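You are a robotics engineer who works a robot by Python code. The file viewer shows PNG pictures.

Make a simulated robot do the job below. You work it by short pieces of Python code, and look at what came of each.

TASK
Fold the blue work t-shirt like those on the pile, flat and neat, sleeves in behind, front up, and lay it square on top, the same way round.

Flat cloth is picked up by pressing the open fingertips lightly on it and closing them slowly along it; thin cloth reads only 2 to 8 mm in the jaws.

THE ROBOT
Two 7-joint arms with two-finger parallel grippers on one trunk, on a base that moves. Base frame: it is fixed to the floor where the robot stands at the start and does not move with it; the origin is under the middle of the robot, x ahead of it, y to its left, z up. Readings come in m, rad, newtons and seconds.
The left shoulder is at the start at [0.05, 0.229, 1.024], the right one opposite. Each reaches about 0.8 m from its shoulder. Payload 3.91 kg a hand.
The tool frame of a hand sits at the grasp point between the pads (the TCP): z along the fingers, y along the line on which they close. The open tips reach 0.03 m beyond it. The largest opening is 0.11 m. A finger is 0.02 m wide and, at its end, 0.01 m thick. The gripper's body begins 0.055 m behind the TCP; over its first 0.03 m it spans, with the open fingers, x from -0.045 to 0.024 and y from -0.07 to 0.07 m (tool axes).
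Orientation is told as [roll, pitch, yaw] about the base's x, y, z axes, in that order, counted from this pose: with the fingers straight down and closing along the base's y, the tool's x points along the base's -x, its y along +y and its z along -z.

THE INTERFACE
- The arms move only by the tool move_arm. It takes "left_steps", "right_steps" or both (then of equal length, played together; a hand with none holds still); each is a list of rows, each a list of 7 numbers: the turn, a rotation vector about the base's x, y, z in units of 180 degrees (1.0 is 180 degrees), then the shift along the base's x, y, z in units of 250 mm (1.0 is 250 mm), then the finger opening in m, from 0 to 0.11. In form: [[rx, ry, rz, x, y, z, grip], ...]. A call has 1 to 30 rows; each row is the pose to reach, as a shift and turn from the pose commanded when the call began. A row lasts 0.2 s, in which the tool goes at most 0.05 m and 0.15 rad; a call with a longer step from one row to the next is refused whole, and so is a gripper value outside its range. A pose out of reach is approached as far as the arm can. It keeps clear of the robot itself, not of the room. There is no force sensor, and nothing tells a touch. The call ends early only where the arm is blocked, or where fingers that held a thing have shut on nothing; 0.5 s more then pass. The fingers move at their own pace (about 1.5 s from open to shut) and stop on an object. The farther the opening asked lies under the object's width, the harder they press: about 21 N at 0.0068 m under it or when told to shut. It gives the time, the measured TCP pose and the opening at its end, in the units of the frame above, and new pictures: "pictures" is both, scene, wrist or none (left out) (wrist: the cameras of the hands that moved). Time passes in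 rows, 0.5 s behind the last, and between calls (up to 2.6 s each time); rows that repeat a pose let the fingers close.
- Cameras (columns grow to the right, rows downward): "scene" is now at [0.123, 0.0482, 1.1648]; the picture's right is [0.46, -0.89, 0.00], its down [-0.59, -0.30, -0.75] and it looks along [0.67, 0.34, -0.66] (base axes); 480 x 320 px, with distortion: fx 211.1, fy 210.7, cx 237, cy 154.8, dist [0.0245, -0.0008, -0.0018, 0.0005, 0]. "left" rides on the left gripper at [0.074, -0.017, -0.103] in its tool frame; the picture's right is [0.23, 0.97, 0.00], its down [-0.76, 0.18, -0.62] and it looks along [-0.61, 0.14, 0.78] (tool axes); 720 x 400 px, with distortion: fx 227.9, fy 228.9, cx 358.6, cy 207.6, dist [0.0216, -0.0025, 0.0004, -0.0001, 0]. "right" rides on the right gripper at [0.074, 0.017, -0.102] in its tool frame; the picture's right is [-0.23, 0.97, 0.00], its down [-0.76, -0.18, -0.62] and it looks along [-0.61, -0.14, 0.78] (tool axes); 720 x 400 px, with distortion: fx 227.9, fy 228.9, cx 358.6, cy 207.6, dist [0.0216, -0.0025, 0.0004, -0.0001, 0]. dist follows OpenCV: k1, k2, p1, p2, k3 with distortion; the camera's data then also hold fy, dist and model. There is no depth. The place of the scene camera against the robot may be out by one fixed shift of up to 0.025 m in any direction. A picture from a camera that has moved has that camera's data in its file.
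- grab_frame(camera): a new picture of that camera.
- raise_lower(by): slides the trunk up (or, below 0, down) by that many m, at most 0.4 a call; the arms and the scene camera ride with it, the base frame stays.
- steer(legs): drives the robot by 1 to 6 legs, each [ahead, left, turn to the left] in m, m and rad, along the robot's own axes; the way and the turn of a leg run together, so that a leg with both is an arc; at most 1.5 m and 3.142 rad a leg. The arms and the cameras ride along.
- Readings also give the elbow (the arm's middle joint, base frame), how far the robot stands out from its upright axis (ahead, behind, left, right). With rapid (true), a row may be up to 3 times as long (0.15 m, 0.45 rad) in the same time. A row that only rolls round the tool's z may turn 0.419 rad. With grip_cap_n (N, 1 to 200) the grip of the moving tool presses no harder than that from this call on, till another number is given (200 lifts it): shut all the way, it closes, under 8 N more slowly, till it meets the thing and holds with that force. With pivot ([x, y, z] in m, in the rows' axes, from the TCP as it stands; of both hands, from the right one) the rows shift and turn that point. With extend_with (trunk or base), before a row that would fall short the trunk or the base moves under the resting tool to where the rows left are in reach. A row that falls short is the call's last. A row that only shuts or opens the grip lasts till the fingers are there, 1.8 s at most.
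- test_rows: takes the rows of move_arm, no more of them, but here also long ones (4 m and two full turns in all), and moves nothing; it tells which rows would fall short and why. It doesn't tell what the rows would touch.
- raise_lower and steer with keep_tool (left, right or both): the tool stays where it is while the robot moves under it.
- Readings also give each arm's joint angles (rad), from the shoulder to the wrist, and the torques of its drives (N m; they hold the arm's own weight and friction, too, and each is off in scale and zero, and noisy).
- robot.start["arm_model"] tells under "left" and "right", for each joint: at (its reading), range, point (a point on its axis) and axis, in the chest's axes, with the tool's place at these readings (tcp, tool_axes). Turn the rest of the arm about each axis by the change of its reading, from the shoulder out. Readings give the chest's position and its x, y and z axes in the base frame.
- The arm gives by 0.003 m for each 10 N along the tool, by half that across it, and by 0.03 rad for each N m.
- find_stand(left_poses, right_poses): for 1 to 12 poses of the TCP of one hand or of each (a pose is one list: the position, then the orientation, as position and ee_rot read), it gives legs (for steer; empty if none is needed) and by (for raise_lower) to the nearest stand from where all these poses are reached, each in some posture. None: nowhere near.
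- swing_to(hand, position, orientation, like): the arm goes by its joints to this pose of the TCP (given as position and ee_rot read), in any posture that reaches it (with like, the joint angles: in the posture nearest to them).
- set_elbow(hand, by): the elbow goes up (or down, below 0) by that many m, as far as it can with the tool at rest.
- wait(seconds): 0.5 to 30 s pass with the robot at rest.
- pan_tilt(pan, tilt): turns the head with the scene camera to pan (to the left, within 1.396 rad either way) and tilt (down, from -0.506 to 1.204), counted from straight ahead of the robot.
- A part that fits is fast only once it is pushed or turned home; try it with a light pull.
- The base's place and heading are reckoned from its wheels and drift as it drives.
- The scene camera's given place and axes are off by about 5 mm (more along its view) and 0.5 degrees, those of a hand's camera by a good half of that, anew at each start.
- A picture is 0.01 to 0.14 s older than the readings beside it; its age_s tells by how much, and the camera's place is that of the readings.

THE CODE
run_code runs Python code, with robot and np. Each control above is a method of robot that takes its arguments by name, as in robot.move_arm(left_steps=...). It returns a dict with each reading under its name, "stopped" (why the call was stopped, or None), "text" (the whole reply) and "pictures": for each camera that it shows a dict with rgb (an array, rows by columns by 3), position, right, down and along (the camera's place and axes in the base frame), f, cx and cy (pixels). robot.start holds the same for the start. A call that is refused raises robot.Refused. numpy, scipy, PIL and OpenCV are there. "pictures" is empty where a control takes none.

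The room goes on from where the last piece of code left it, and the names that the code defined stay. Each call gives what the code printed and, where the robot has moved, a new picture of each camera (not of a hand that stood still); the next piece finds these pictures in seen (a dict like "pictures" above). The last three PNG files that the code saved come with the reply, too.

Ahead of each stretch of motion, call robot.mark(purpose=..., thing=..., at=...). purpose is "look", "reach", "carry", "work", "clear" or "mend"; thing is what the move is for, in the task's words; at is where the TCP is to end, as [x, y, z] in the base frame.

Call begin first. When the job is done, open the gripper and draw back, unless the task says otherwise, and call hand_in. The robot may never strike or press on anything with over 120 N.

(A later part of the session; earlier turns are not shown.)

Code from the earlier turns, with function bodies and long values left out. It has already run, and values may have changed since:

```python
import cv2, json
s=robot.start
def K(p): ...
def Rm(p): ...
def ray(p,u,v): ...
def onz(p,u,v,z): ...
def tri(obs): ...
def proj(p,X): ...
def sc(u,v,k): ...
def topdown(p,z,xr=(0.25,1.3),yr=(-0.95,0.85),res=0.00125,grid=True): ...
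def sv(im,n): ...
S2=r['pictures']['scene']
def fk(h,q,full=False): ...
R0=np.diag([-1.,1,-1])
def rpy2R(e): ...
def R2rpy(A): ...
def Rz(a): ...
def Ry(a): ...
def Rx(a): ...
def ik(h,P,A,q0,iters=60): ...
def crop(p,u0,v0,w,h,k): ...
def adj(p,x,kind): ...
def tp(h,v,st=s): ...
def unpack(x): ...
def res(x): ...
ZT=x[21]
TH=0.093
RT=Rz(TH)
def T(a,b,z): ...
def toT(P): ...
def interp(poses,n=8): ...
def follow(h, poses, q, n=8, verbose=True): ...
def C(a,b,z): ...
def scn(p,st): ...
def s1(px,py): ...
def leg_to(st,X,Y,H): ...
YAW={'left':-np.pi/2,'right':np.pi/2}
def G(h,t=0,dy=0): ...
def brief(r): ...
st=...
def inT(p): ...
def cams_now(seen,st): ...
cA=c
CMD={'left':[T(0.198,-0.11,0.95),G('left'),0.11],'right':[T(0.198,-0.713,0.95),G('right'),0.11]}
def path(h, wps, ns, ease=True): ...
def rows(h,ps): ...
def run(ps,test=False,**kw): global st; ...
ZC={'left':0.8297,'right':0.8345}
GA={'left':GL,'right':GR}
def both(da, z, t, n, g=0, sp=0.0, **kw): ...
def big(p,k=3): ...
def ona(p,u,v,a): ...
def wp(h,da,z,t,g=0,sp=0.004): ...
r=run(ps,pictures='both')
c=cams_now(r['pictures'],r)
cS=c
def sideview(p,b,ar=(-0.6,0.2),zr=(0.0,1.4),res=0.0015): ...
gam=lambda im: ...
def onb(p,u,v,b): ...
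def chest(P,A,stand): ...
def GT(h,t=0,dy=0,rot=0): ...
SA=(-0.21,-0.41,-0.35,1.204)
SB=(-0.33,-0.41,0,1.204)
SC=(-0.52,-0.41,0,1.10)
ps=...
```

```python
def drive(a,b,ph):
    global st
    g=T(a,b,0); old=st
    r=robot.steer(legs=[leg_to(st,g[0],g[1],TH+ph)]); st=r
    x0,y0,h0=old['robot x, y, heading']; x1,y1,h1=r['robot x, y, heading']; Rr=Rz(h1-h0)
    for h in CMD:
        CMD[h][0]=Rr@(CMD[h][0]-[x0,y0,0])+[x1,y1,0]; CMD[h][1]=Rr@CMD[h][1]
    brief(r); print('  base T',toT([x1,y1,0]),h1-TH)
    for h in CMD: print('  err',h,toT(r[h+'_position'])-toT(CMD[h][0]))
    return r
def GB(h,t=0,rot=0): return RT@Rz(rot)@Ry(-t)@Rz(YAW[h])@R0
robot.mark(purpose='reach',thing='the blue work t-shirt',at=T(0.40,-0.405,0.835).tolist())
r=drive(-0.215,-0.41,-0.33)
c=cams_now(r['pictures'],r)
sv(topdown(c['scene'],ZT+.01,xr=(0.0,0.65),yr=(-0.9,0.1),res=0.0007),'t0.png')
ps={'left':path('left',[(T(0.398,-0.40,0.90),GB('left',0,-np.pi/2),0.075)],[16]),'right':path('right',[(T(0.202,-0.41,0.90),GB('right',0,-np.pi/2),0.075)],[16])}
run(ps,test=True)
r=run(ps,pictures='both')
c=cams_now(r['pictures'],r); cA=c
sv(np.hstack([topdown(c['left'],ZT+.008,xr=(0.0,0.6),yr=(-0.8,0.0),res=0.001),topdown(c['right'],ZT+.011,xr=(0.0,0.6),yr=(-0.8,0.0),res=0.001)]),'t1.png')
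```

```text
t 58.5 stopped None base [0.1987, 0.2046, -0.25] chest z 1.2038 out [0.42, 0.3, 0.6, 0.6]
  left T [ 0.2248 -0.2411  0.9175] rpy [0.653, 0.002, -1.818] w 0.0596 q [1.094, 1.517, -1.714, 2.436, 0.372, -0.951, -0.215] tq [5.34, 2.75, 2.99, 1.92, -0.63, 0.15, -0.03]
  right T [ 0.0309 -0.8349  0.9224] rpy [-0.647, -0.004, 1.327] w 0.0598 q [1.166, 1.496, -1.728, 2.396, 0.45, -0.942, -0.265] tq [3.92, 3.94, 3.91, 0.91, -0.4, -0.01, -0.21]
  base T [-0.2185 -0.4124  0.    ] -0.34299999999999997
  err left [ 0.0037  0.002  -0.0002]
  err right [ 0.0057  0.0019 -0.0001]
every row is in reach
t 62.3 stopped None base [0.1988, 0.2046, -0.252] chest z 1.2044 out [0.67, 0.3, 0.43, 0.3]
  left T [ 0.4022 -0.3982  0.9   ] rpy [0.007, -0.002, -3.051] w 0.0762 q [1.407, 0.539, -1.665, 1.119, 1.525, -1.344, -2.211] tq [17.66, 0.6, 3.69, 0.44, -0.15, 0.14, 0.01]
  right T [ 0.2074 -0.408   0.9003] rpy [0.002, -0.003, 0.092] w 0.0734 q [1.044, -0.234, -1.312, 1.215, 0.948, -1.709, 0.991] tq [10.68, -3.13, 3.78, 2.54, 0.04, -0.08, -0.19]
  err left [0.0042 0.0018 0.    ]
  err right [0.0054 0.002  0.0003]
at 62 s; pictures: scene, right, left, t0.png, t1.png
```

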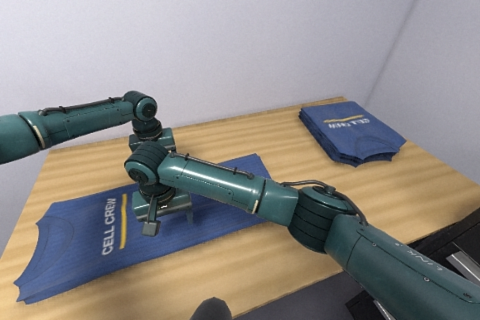

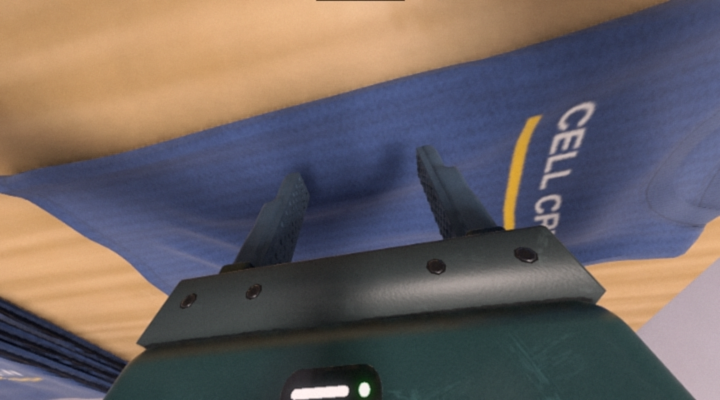

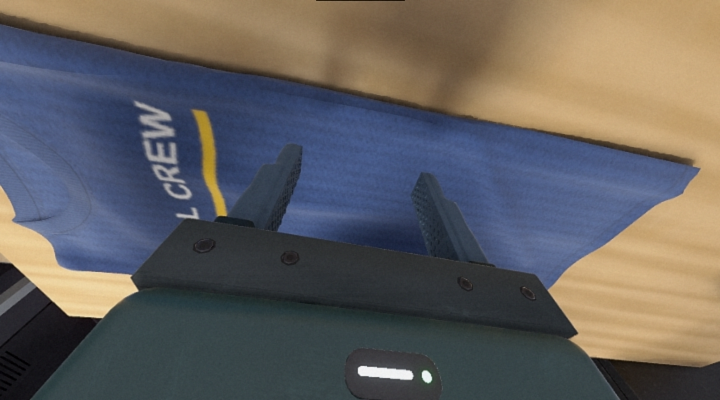

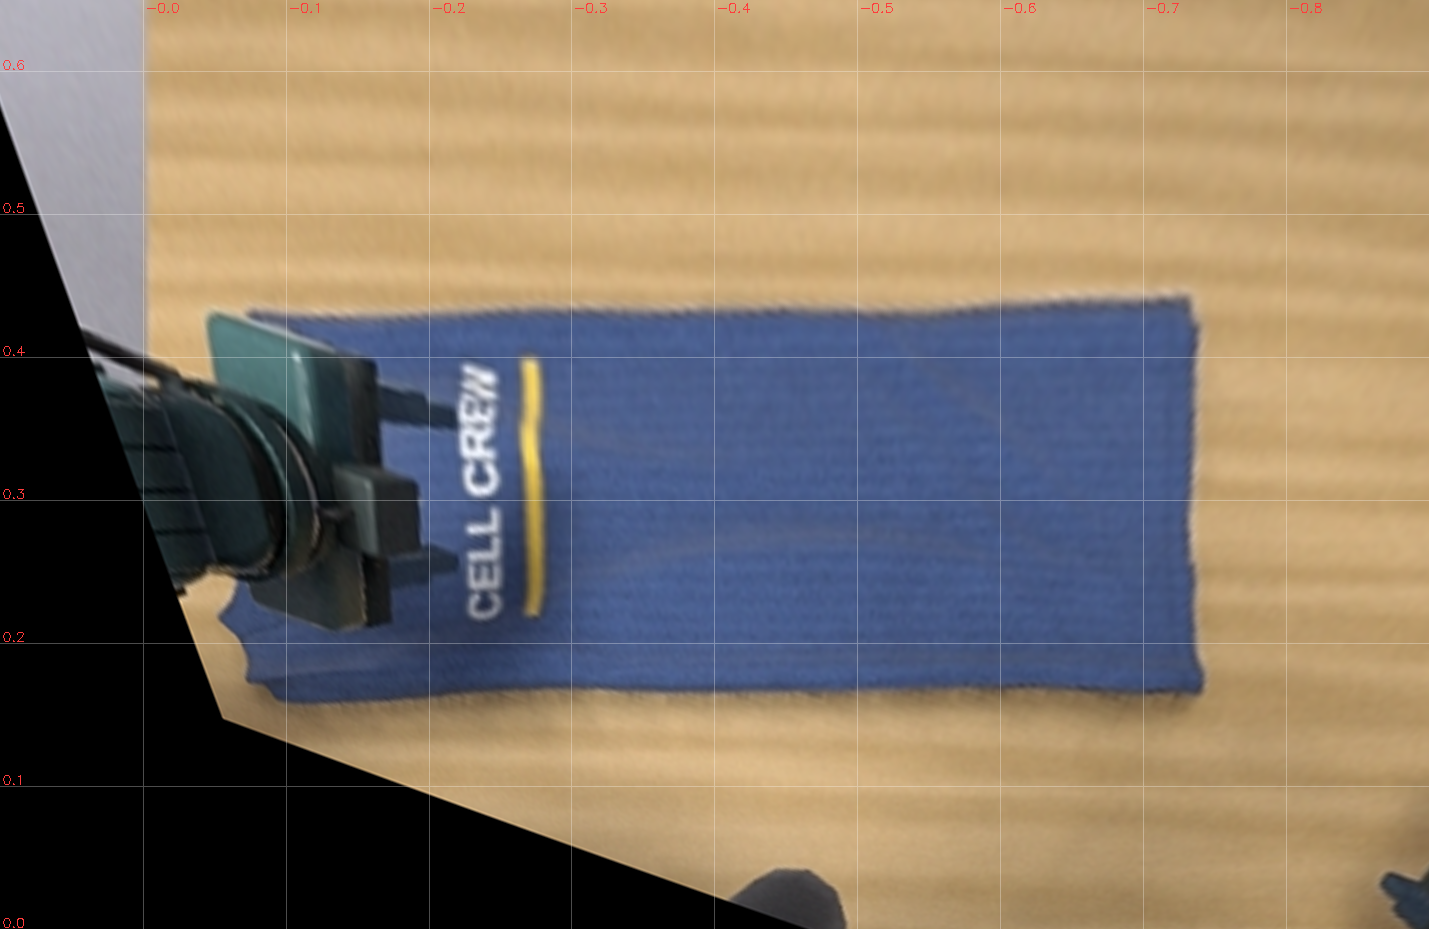

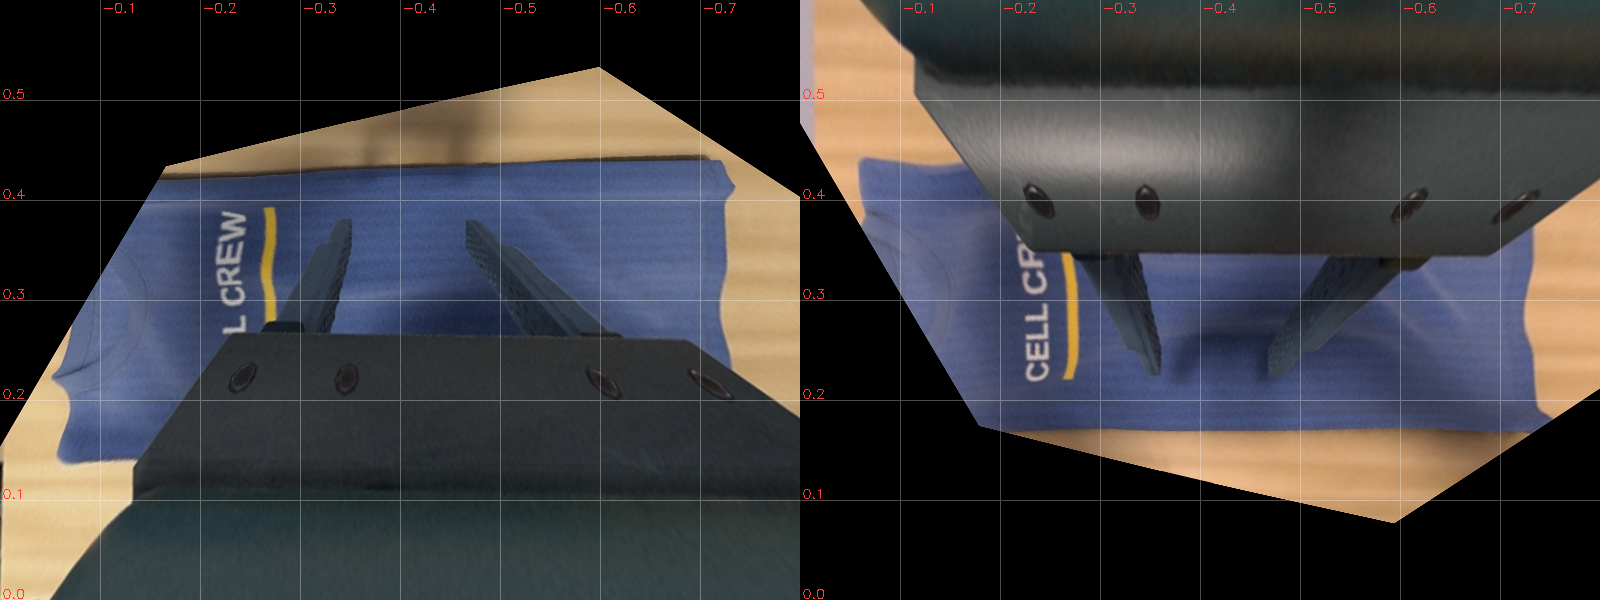

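```python
def sync(hs=('left','right')):
    for h in hs: CMD[h][0]=np.array(st[h+'_position'])
sync()
M={'left':np.array([0.404,-0.401]),'right':np.array([0.199,-0.405])}
ps={h:path(h,[(T(*M[h],0.848),GB(h,0,-np.pi/2),0.075),(T(*M[h],ZC[h]+0.001),GB(h,0,-np.pi/2),0.075)],[4,4]) for h in M}
r=run(ps,pictures='wrist')
```

```text
t 64.8 stopped None base [0.1988, 0.2046, -0.252] chest z 1.2039 out [0.67, 0.3, 0.41, 0.3]
  left T [ 0.4037 -0.4011  0.8312] rpy [0.0, 0.002, -3.051] w 0.0741 q [1.283, 0.456, -1.67, 0.962, 1.482, -1.237, -2.269] tq [17.08, 0.49, 3.13, 0.55, 0.05, 0.01, -0.01]
  right T [ 0.1993 -0.4053  0.8374] rpy [0.002, -0.005, 0.092] w 0.0732 q [0.962, -0.232, -1.401, 1.138, 0.901, -1.576, 0.974] tq [8.23, -3.35, 2.36, 1.39, 0.2, 0.01, -0.17]
  err left [-0.0003 -0.0001  0.0005]
  err right [ 0.0003 -0.0003  0.0019]
at 65 s; pictures: scene, right, left
```

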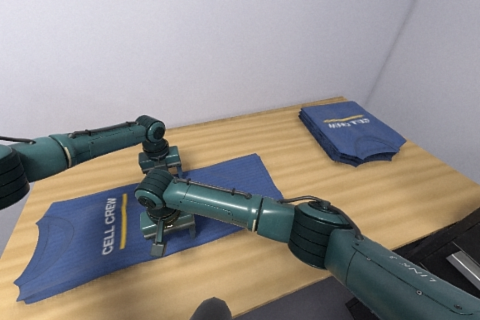

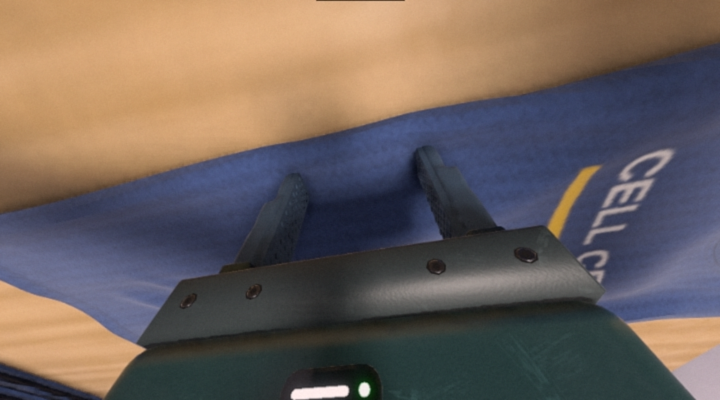

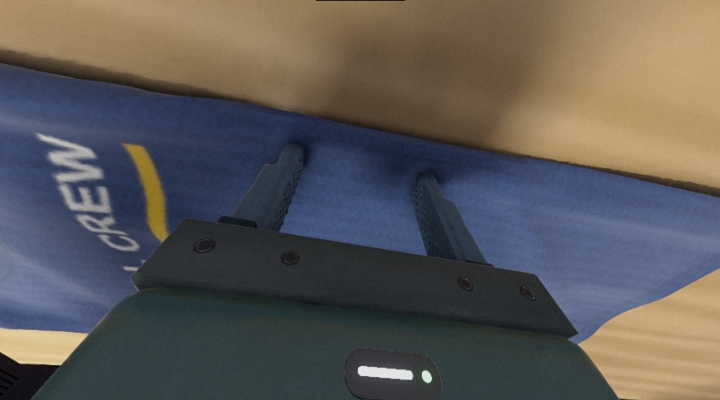

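```python
ZM={'left':0.8305,'right':0.837}
robot.mark(purpose='work',thing='the blue work t-shirt',at=T(*M['left'],0.827).tolist())
ps={h:[(T(*M[h],ZM[h]-0.0035),GB(h,0,-np.pi/2),g) for g in [0.075]+list(np.arange(0.069,0.0,-0.006))+[0]] for h in M}
r=run(ps,pictures='both')
c=cams_now(r['pictures'],r)
sv(np.vstack([crop(c['right'],220,70,300,130,5),crop(c['left'],220,70,300,130,5)]),'c2.png')
```

```text
t 70.0 stopped None base [0.1988, 0.2046, -0.252] chest z 1.2037 out [0.67, 0.3, 0.41, 0.3]
  left T [ 0.4039 -0.4014  0.8305] rpy [0.003, 0.005, -3.05] w 0.0085 q [1.279, 0.454, -1.667, 0.958, 1.477, -1.234, -2.267] tq [13.86, 0.33, 2.11, 0.07, -0.09, 0.1, -0.04]
  right T [ 0.1995 -0.4036  0.8376] rpy [0.004, -0.005, 0.1] w 0.0094 q [0.962, -0.237, -1.398, 1.129, 0.901, -1.574, 0.962] tq [7.54, -1.91, 1.62, 0.35, 0.1, -0.25, -0.18]
  err left [-0.0001 -0.0004  0.0035]
  err right [0.0005 0.0014 0.0041]
at 70 s; pictures: scene, right, left, c2.png
```

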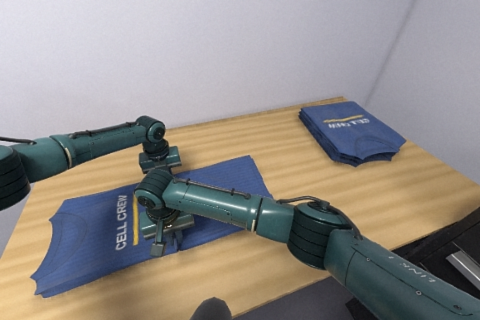

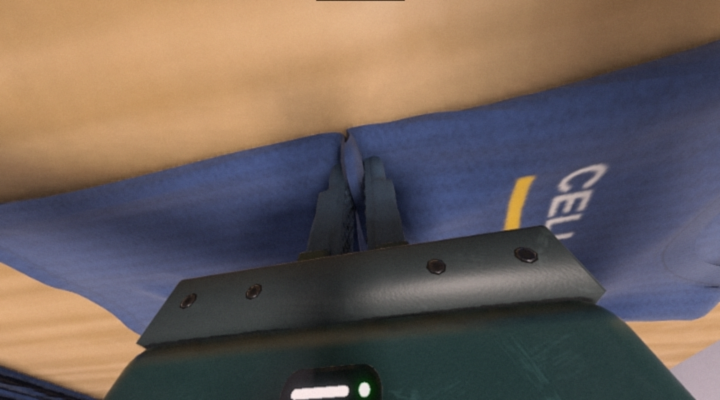

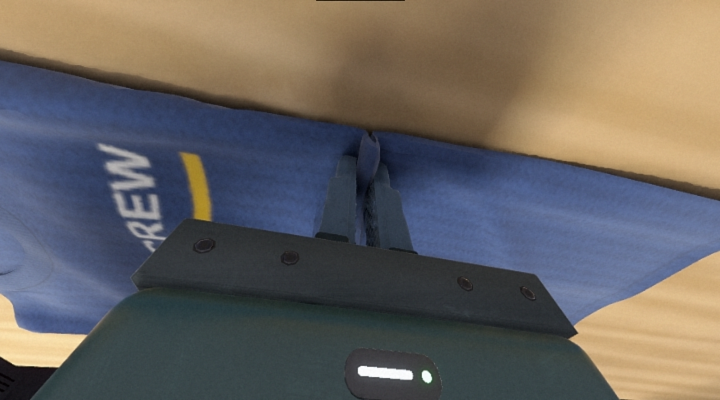

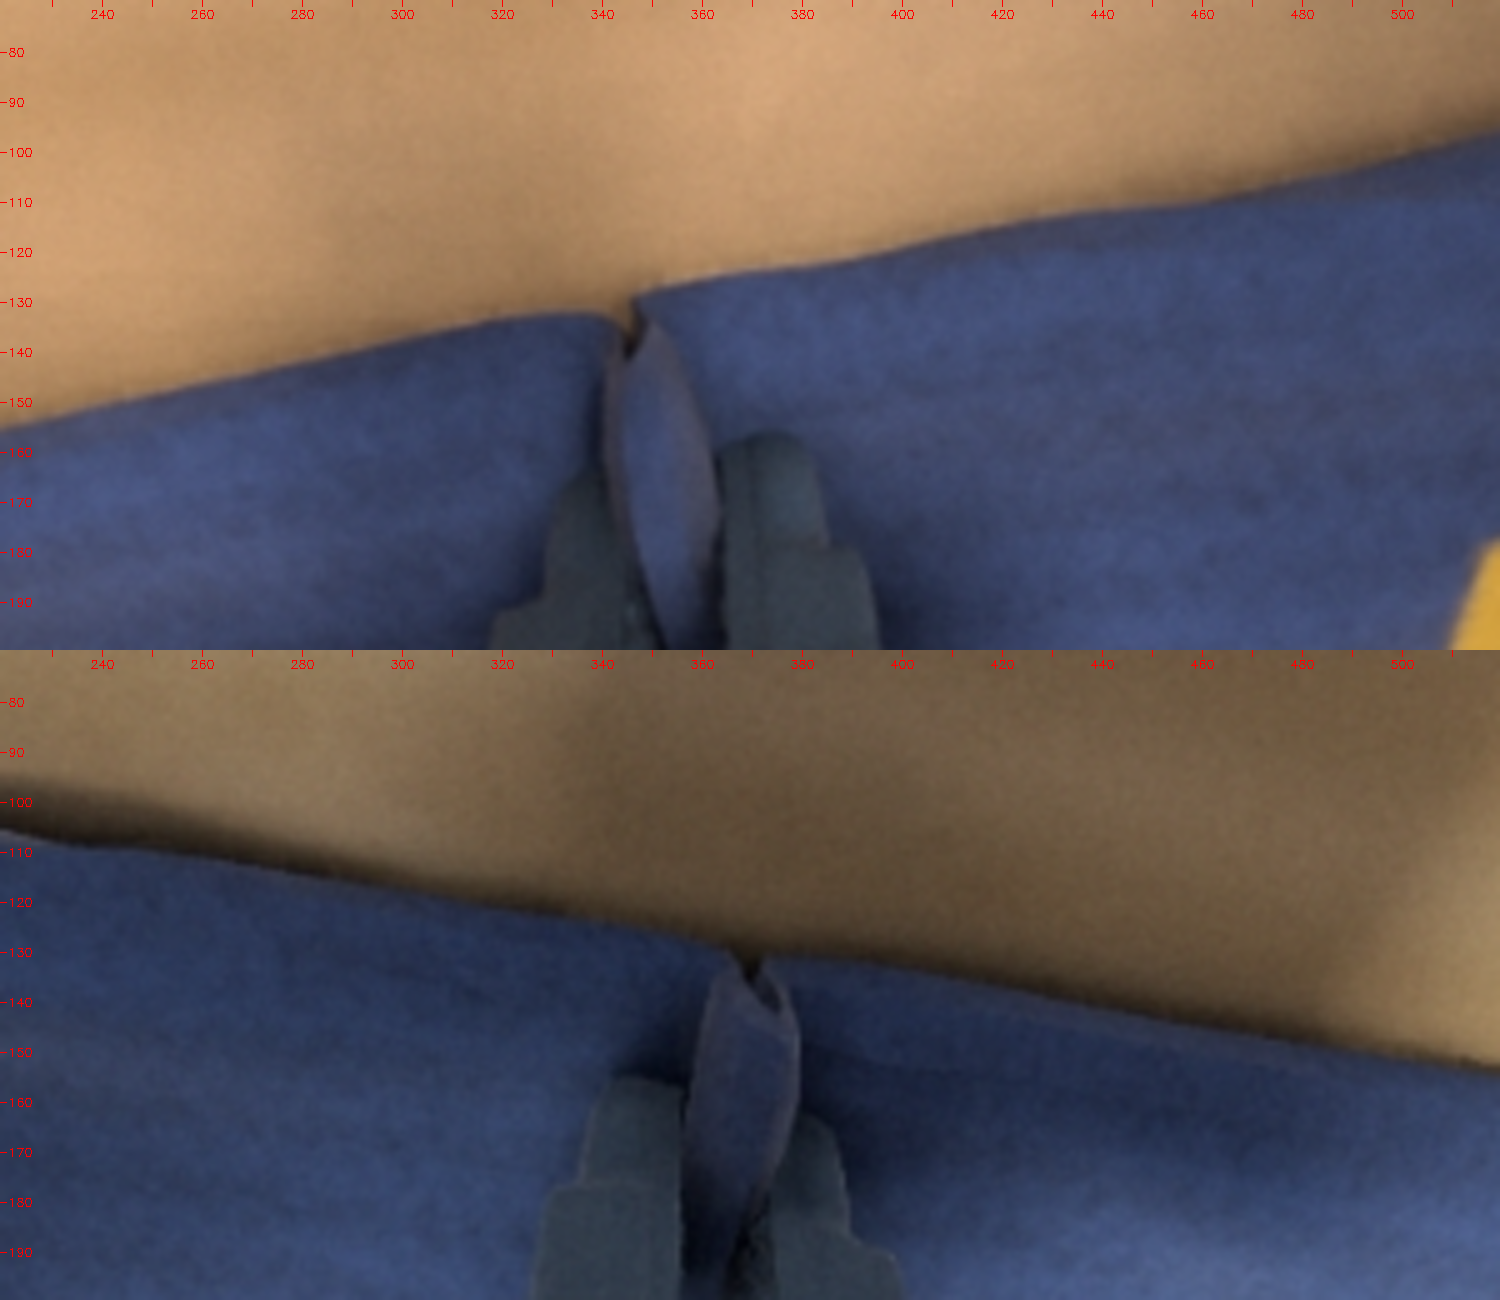

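```python
W=0.1025
def pair(h,ac,bc,z,rot,t=0,g=0,w=None):
    sg=1 if h=='left' else -1; w=W if w is None else w
    d=Rz(rot)@np.array([0,sg*w,0])
    return (T(ac+d[0],bc+d[1],z-sg*0.003),GB(h,t,rot),g)
def pairpath(p0,p1,n,ease=True):
    out={'left':[],'right':[]}; p0=np.array(p0,float); p1=np.array(p1,float)
    for k in range(1,n+1):
        f=k/n
        if ease: f=0.4*f+0.6*(0.5-0.5*np.cos(np.pi*f))
        for h in out: out[h].append(pair(h,*(p0+(p1-p0)*f)))
    return out
robot.mark(purpose='work',thing='the blue work t-shirt',at=T(0.38,-0.40,1.19).tolist())
PP=[0.28,-0.403,1.19,-np.pi/2,0,0,W+0.001]
ps=pairpath([0.3015,-0.403,0.832,-np.pi/2,0,0,W],PP,18); run(ps,test=True)
r=run(ps,pictures='both')
c=cams_now(r['pictures'],r); sv(big(c['scene']),'s1.png')
```

```text
every row is in reach
t 73.9 stopped None base [0.1988, 0.2046, -0.252] chest z 1.2037 out [0.65, 0.3, 0.43, 0.3]
  left T [ 0.3834 -0.4027  1.187 ] rpy [0.002, 0.005, -3.051] w 0.008 q [1.88, 0.518, -1.534, 1.119, 1.731, -1.852, -2.175] tq [18.07, -0.88, 3.68, -0.46, -0.04, 0.03, -0.02]
  right T [ 0.1764 -0.4029  1.1922] rpy [-0.001, 0.0, 0.096] w 0.0078 q [1.951, -0.199, -1.407, 1.243, 1.901, -1.765, 1.161] tq [11.2, 4.7, 5.29, -2.96, 0.02, -0.2, -0.24]
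  err left [-0.0001  0.0003  0.    ]
  err right [-0.0001  0.0001 -0.0008]
at 74 s; pictures: scene, right, left, s1.png
```

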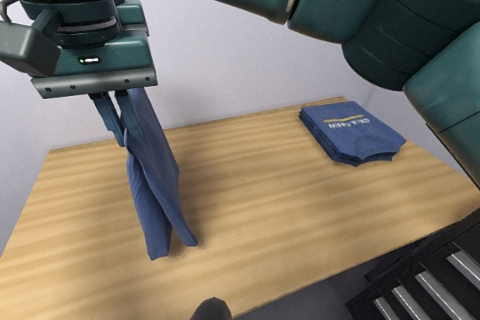

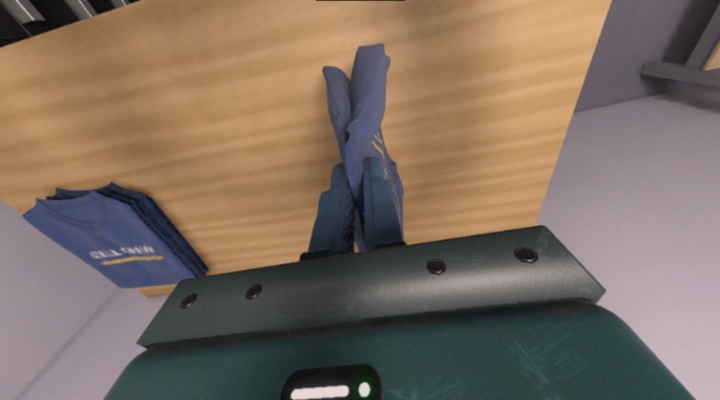

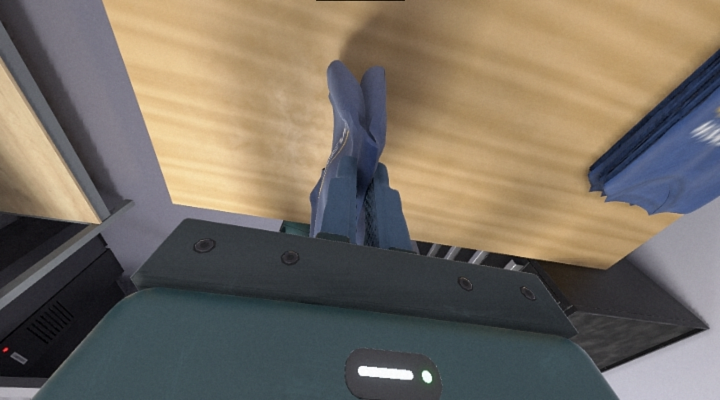

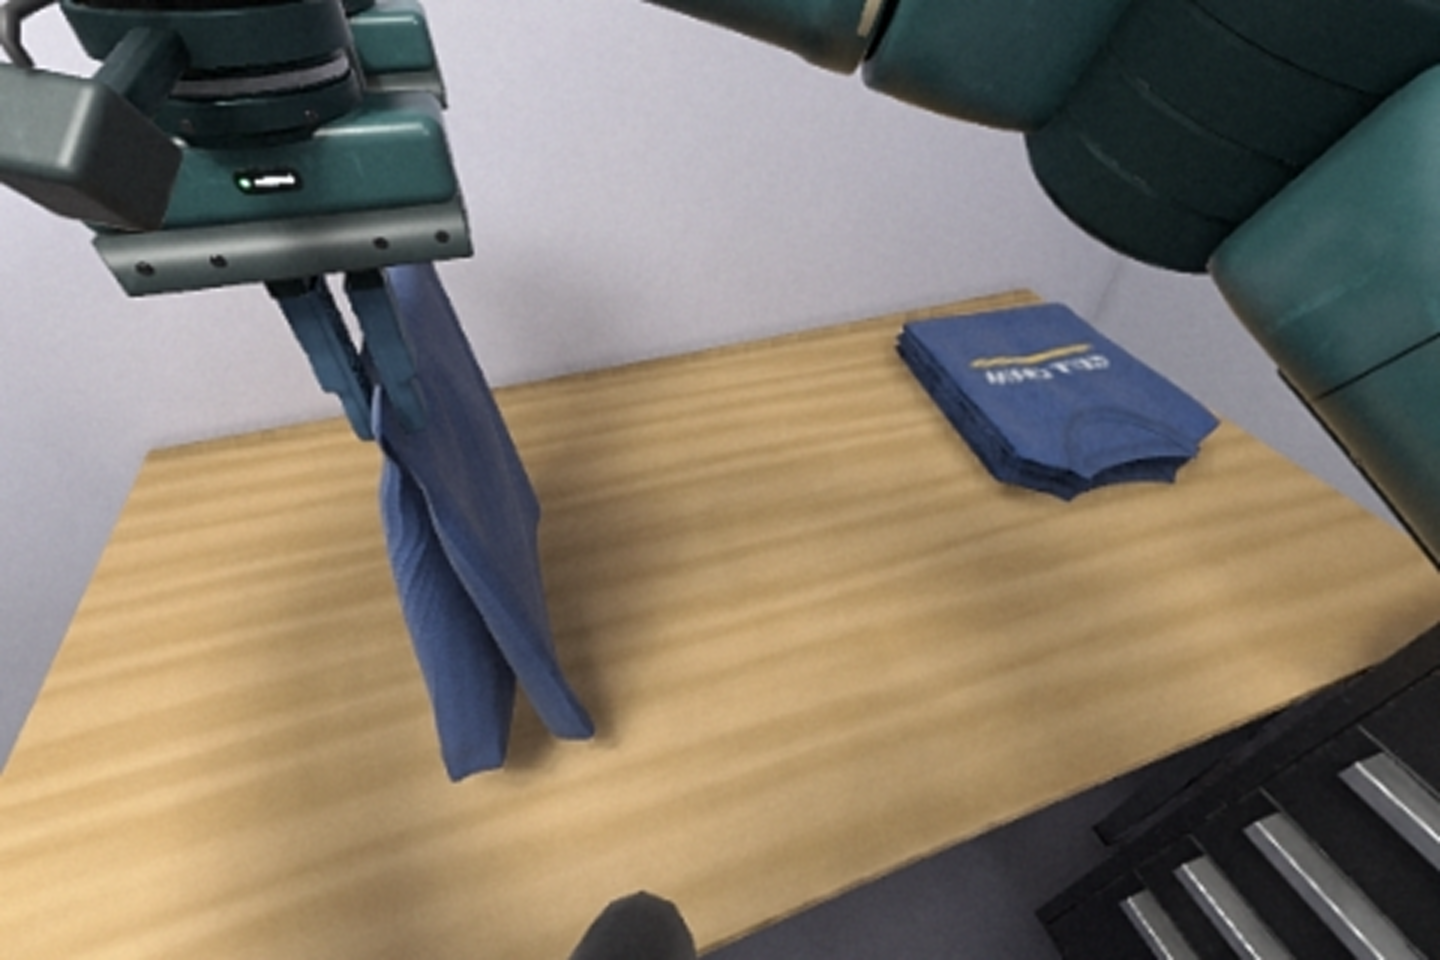

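```python
def inchest(p,stt):
    x0,y0,h0=stt['robot x, y, heading']; Rr=Rz(-h0); q=dict(p); q['position']=Rr@(np.array(p['position'])-[x0,y0,stt['chest position'][2]])
    for k in('right','down','along'): q[k]=Rr@np.array(p[k])
    return q
print('chest bump',tri([(inchest(scn(S2,s),s),80,55),(inchest(scn(seen['scene'],st),st),214,297.5)]))
cH=c
robot.mark(purpose='carry',thing='the blue work t-shirt',at=T(0.06,-0.33,1.2).tolist())
# on the robot's middle line, 0.36 m ahead
ph=st['robot x, y, heading'][2]-TH; bc=toT([*st['robot x, y, heading'][:2],0])
P1=[bc[0]+0.36*np.cos(ph),bc[1]+0.36*np.sin(ph),1.20,ph,0,0,W+0.001]
ps=pairpath(PP,P1,18); run(ps,test=True)
r=run(ps); PP=P1
r=drive(-0.305,-0.44,0.0)
c=cams_now(r['pictures'],r); sv(big(c['scene']),'s1.png')
```

```text
chest bump (array([0.1495, 0.0025, 0.0675]), [0.0085, 0.0085])
every row is in reach
t 78.2 stopped None base [0.1988, 0.2046, -0.252] chest z 1.2045 out [0.41, 0.3, 0.45, 0.45]
  left T [ 0.1553 -0.4366  1.1959] rpy [0.005, -0.002, -1.826] w 0.0078 q [2.051, 0.613, -1.506, 1.946, 2.063, -1.73, -0.188] tq [12.37, -0.19, 3.9, -1.73, -0.12, 0.09, 0.04]
  right T [ 0.0855 -0.6321  1.2027] rpy [0.0, -0.007, 1.321] w 0.0077 q [1.972, 0.599, -1.396, 1.929, 2.037, -1.806, -0.152] tq [9.68, 0.69, 4.41, -3.12, 0.02, -0.1, -0.18]
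  err left [-0.      0.0001 -0.0011]
  err right [ 0.0001 -0.0005 -0.0003]
t 80.1 stopped None base [0.1211, 0.1667, 0.094] chest z 1.2043 out [0.41, 0.3, 0.45, 0.45]
  left T [ 0.0556 -0.3389  1.1963] rpy [0.005, -0.003, -1.485] w 0.0077 q [2.051, 0.613, -1.504, 1.946, 2.063, -1.731, -0.19] tq [12.8, -0.8, 3.75, -1.92, -0.03, 0.0, 0.01]
  right T [ 0.0553 -0.5465  1.2024] rpy [0.0, -0.005, 1.662] w 0.0076 q [1.972, 0.599, -1.396, 1.93, 2.035, -1.806, -0.15] tq [9.73, 0.78, 4.85, -3.14, 0.12, -0.15, -0.23]
  base T [-0.2993 -0.4429  0.    ] 0.0010000000000000009
  err left [-0.005   0.0001 -0.0007]
  err right [-0.0055 -0.0004 -0.0006]
at 80 s; pictures: scene, right, left, s1.png
```

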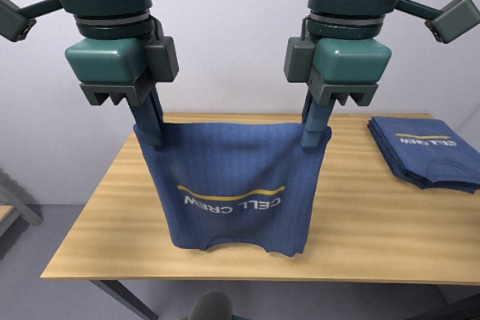

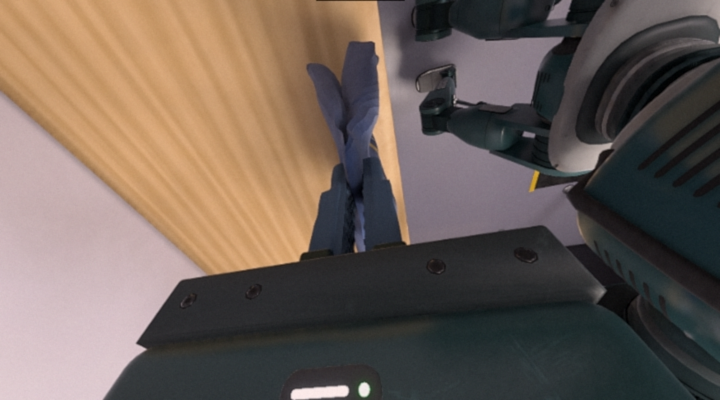

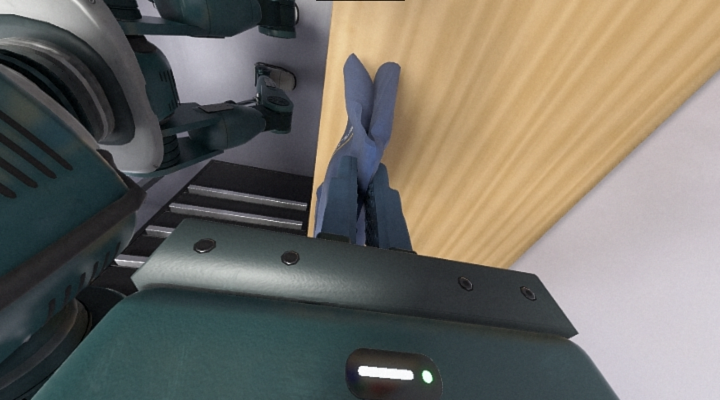

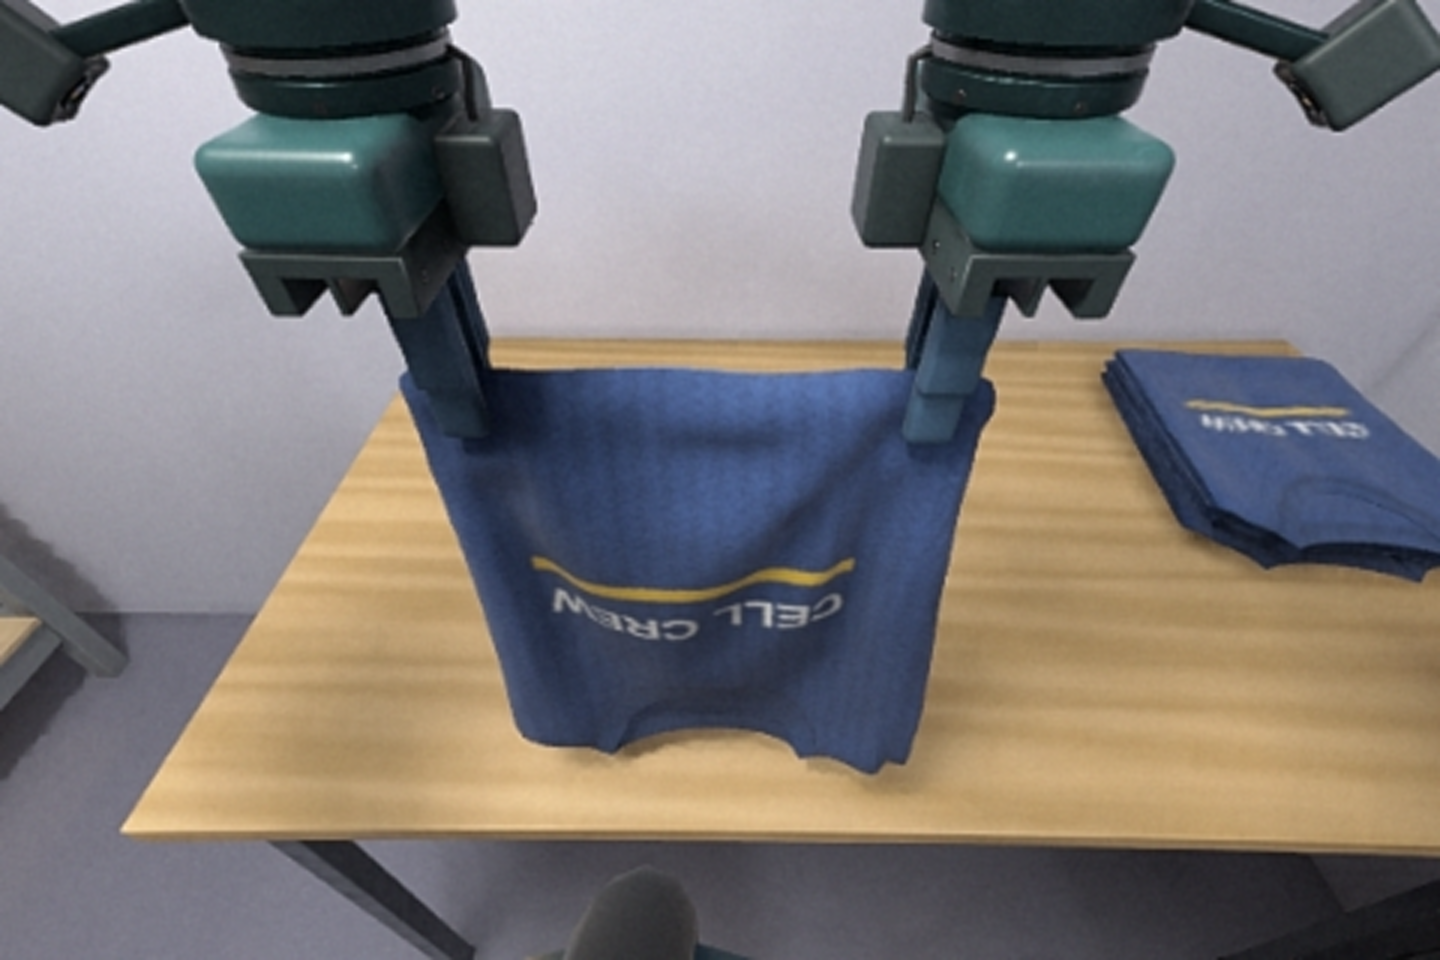

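```python
c=cams_now(seen,st); cW=c
print('hem R',onz(c['right'],307,66,0.88),'hem L',onz(c['left'],400,66,0.88))
print('collar R',onz(c['right'],350,42,0.86),onz(c['right'],375,44,0.86),'L',onz(c['left'],353,54,0.86))
print('table edge',onz(c['right'],377.5,2,0.802),onz(c['right'],408,240,0.802),onz(c['left'],331,2,0.798),onz(c['left'],308,235,0.798),onz(c['scene'],41,276.5,0.801),onz(c['scene'],478,279,0.801))
sv(gam(np.hstack([crop(c['left'],0,0,330,330,2),crop(c['right'],390,0,330,330,2)])),'c2.png')
sv(np.hstack([sideview(c['left'],-0.443),sideview(c['right'],-0.443)]),'c1.png')
```

```text
hem R [ 0.1266 -0.5889  0.88  ] hem L [ 0.115  -0.3041  0.88  ]
collar R [ 0.0539 -0.6017  0.86  ] [ 0.0164 -0.5902  0.86  ] L [ 0.0398 -0.3069  0.86  ]
table edge [-0.0002 -0.6385  0.802 ] [ 0.0058 -0.0697  0.802 ] [-0.009  -0.2528  0.798 ] [-0.0017 -0.802   0.798 ] [ 0.0009 -0.0003  0.801 ] [ 0.0074 -1.012   0.801 ]
at 80 s; pictures: c2.png, c1.png
```

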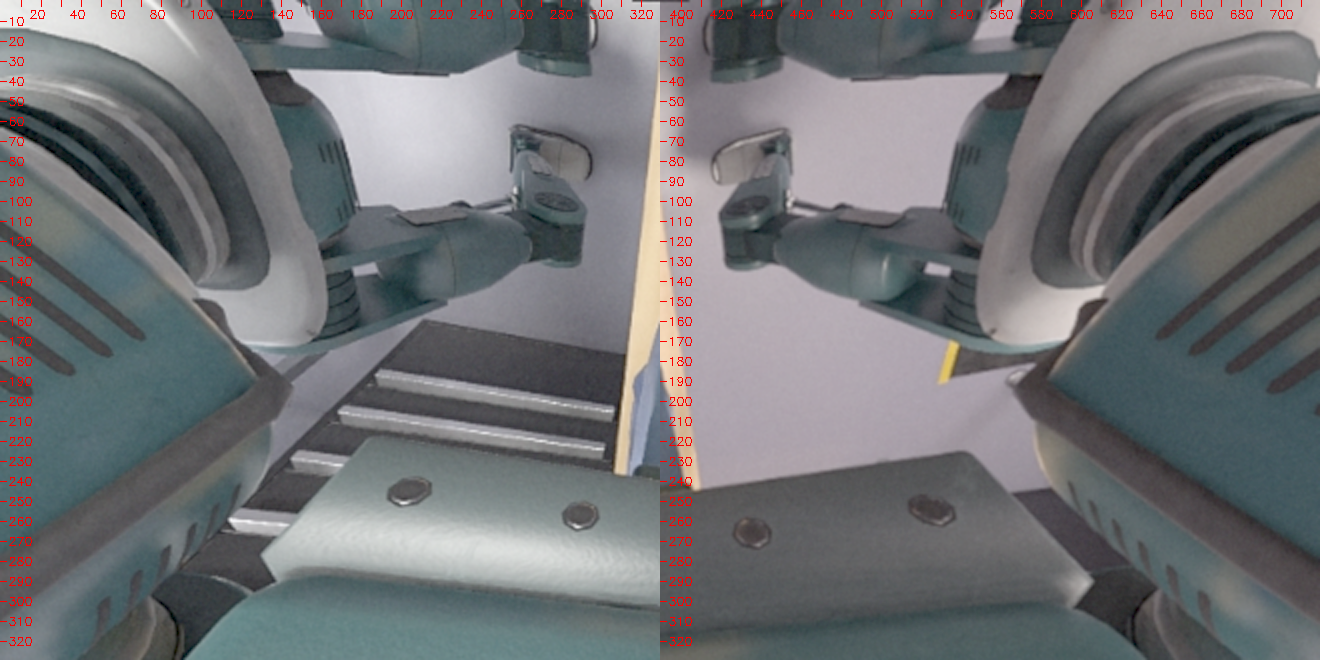

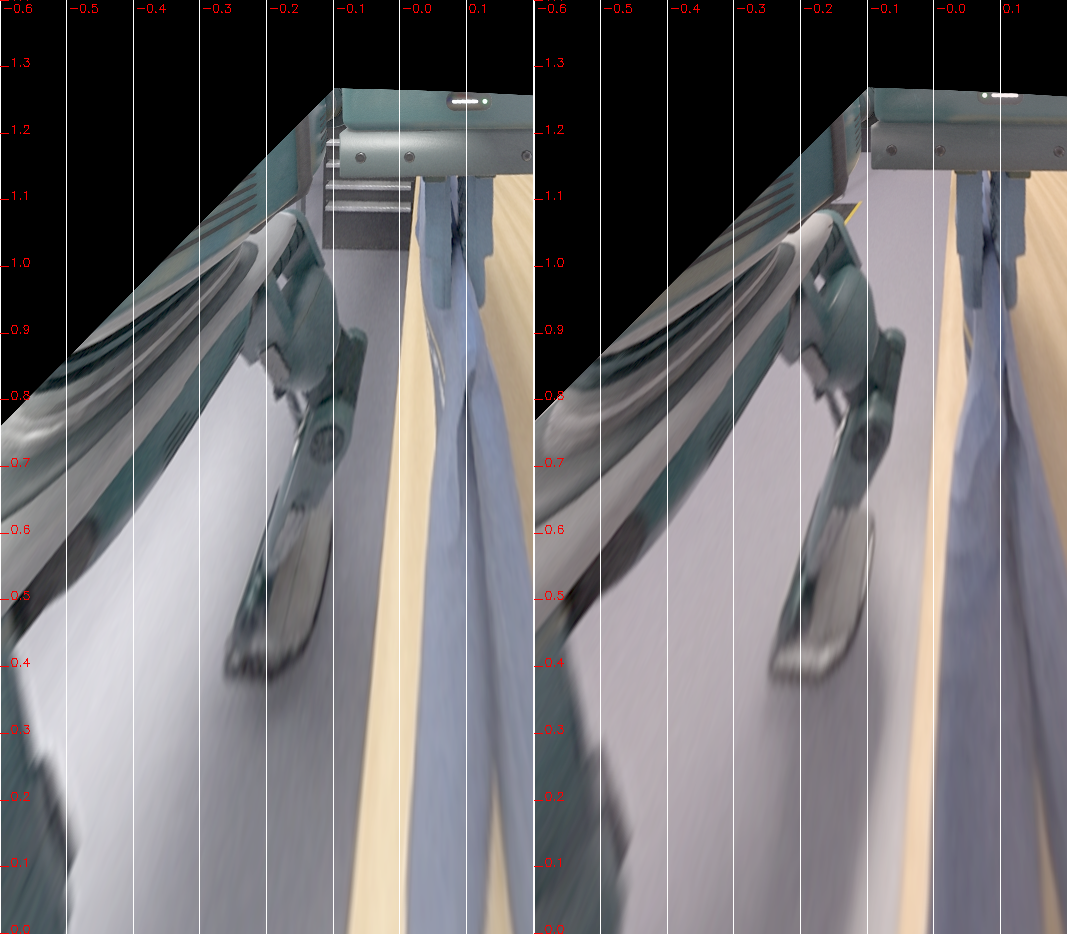

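```python
sync()
for h in CMD: CMD[h][1]=GB(h,0,0)
from scipy.interpolate import PchipInterpolator
def spline(pts,ns):
    t=np.r_[0,np.cumsum(ns)]; f=PchipInterpolator(t,np.array(pts,float),axis=0)
    return [f(k) for k in range(1,int(t[-1])+1)]
def pairs(vs): return {h:[pair(h,*v) for v in vs] for h in('left','right')}
BC=-0.4427; w_=W+0.001
PP=[0.0555,BC,1.1995,0,0,0,w_]
va=spline([PP,[-0.02,BC,1.175,0,-0.15,0,w_],[-0.072,BC,1.125,0,-0.28,0,w_],[-0.066,BC,1.085,0,-0.28,0,w_]],[5,4,3])
vb=spline([va[-1],[0.02,BC,1.01,0,-0.25,0,w_],[0.19,BC,0.885,0,-0.15,0,w_],[0.265,BC,0.845,0,-0.1,0,w_]],[5,8,5])
run(pairs(va+vb),test=True)
```

```text
every row is in reach
at 82 s; pictures: scene
```

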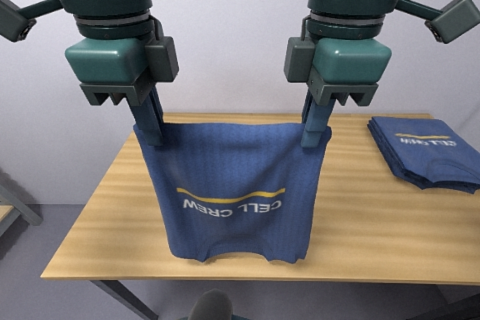

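```python
robot.mark(purpose='work',thing='the blue work t-shirt',at=pair('left',*va[-1])[0].tolist())
r=run(pairs(va),pictures='both'); PP=list(va[-1])
c=cams_now(r['pictures'],r)
sv(gam(np.hstack([crop(c['left'],270,0,200,200,4),crop(c['right'],250,0,200,200,4)])),'c2.png')
```

```text
t 85.0 stopped None base [0.1209, 0.1666, 0.094] chest z 1.204 out [0.37, 0.3, 0.46, 0.46]
  left T [-0.0666 -0.3391  1.0821] rpy [-0.271, 0.0, -1.482] w 0.0076 q [1.874, 0.663, -1.62, 2.346, 2.108, -1.48, 0.073] tq [10.58, -0.07, 3.22, -0.85, 0.32, 0.09, 0.02]
  right T [-0.0664 -0.5461  1.088 ] rpy [0.276, -0.005, 1.658] w 0.0076 q [1.77, 0.663, -1.496, 2.337, 2.093, -1.566, 0.12] tq [8.16, 1.17, 3.87, -2.15, 0.39, -0.02, -0.16]
  err left [-0.0006  0.0001  0.0001]
  err right [-0.0004  0.0001  0.    ]
at 85 s; pictures: scene, right, left, c2.png
```

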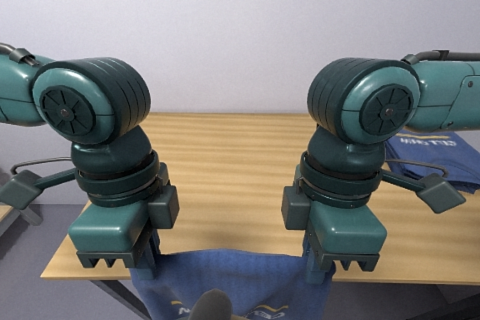

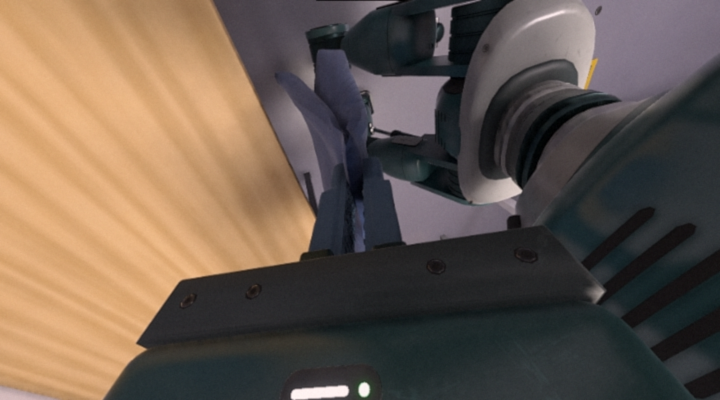

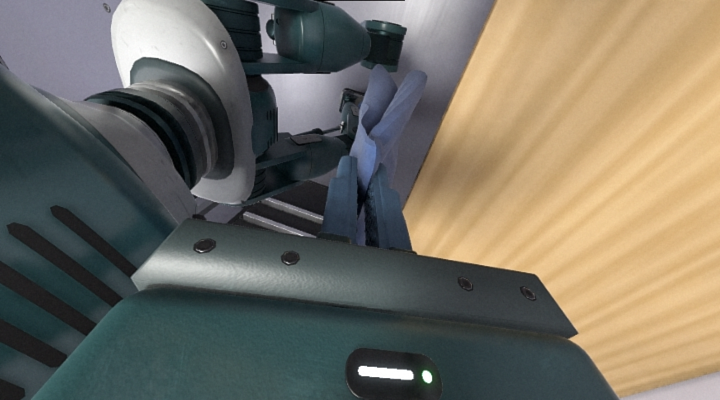

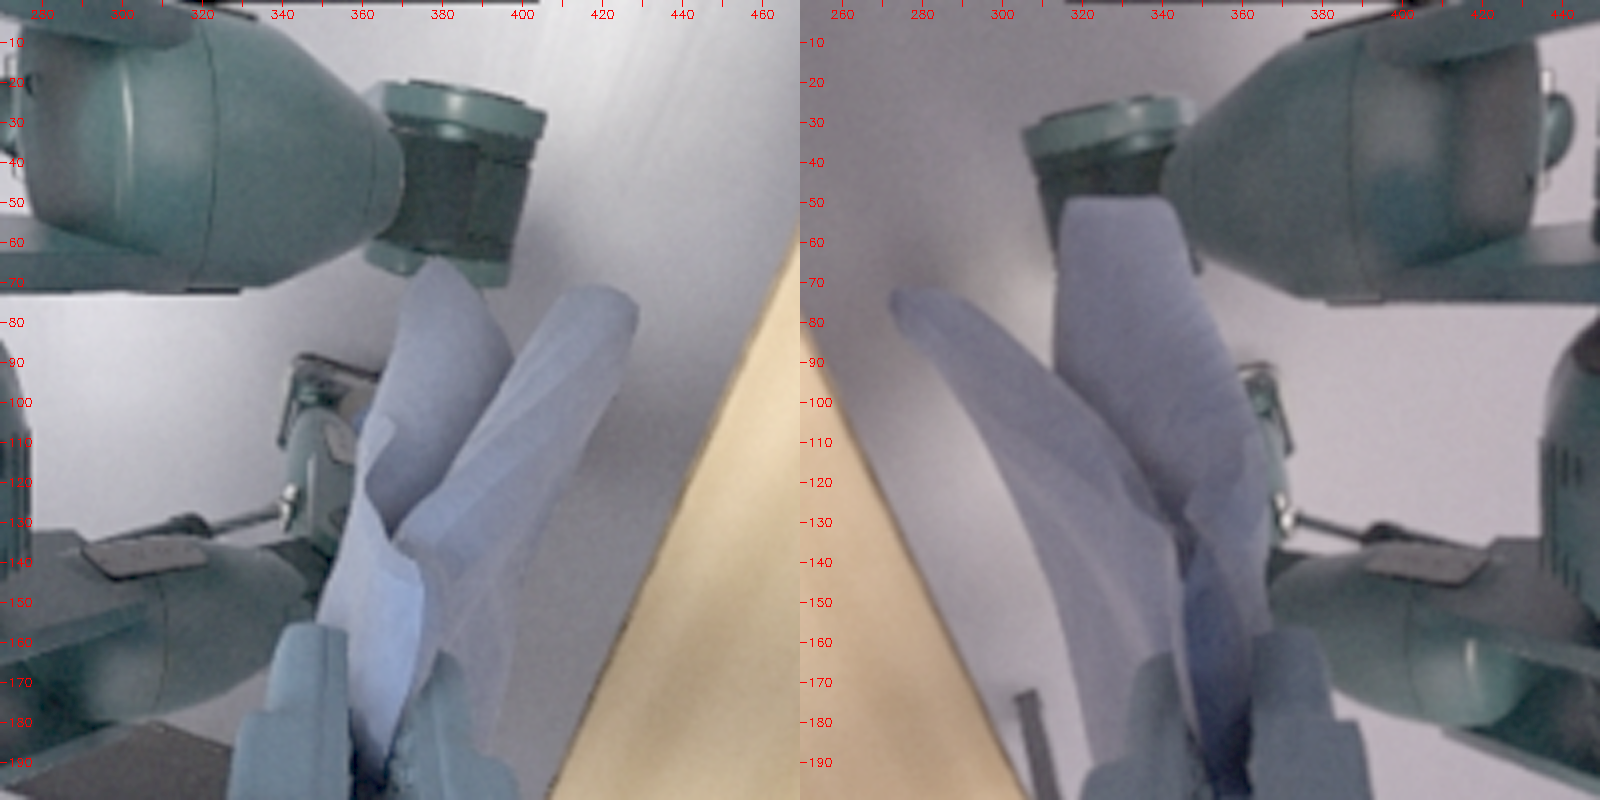

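```python
vb=spline([PP,[0.02,BC,1.02,0,-0.25,0,w_],[0.18,BC,0.895,0,-0.17,0,w_],[0.255,BC,0.85,0,-0.15,0,w_]],[6,10,6])
robot.mark(purpose='work',thing='the blue work t-shirt',at=pair('left',*vb[-1])[0].tolist())
r=run(pairs(vb),pictures='both'); PP=list(vb[-1])
c=cams_now(r['pictures'],r)
sv(crop(c['scene'],130,130,220,190,6),'s1.png')
sv(topdown(c['scene'],ZT+.018,xr=(-0.15,0.4),yr=(-0.7,-0.2),res=0.0006),'t0.png')
```

```text
t 90.7 stopped None base [0.1209, 0.1666, 0.094] chest z 1.2045 out [0.64, 0.3, 0.34, 0.34]
  left T [ 0.2554 -0.339   0.847 ] rpy [-0.141, -0.006, -1.484] w 0.0077 q [1.356, 0.185, -1.801, 0.843, 1.684, -1.339, -0.925] tq [18.62, -0.54, 3.09, -0.27, -0.01, 0.0, -0.02]
  right T [ 0.2553 -0.5462  0.8528] rpy [0.15, -0.003, 1.66] w 0.0076 q [1.335, 0.187, -1.724, 0.84, 1.625, -1.388, -0.916] tq [14.89, 0.05, 3.64, -1.07, 0.04, -0.08, -0.19]
  err left [0.0004 0.0002 0.    ]
  err right [ 0.0003  0.     -0.0002]
at 91 s; pictures: scene, right, left, s1.png, t0.png
```

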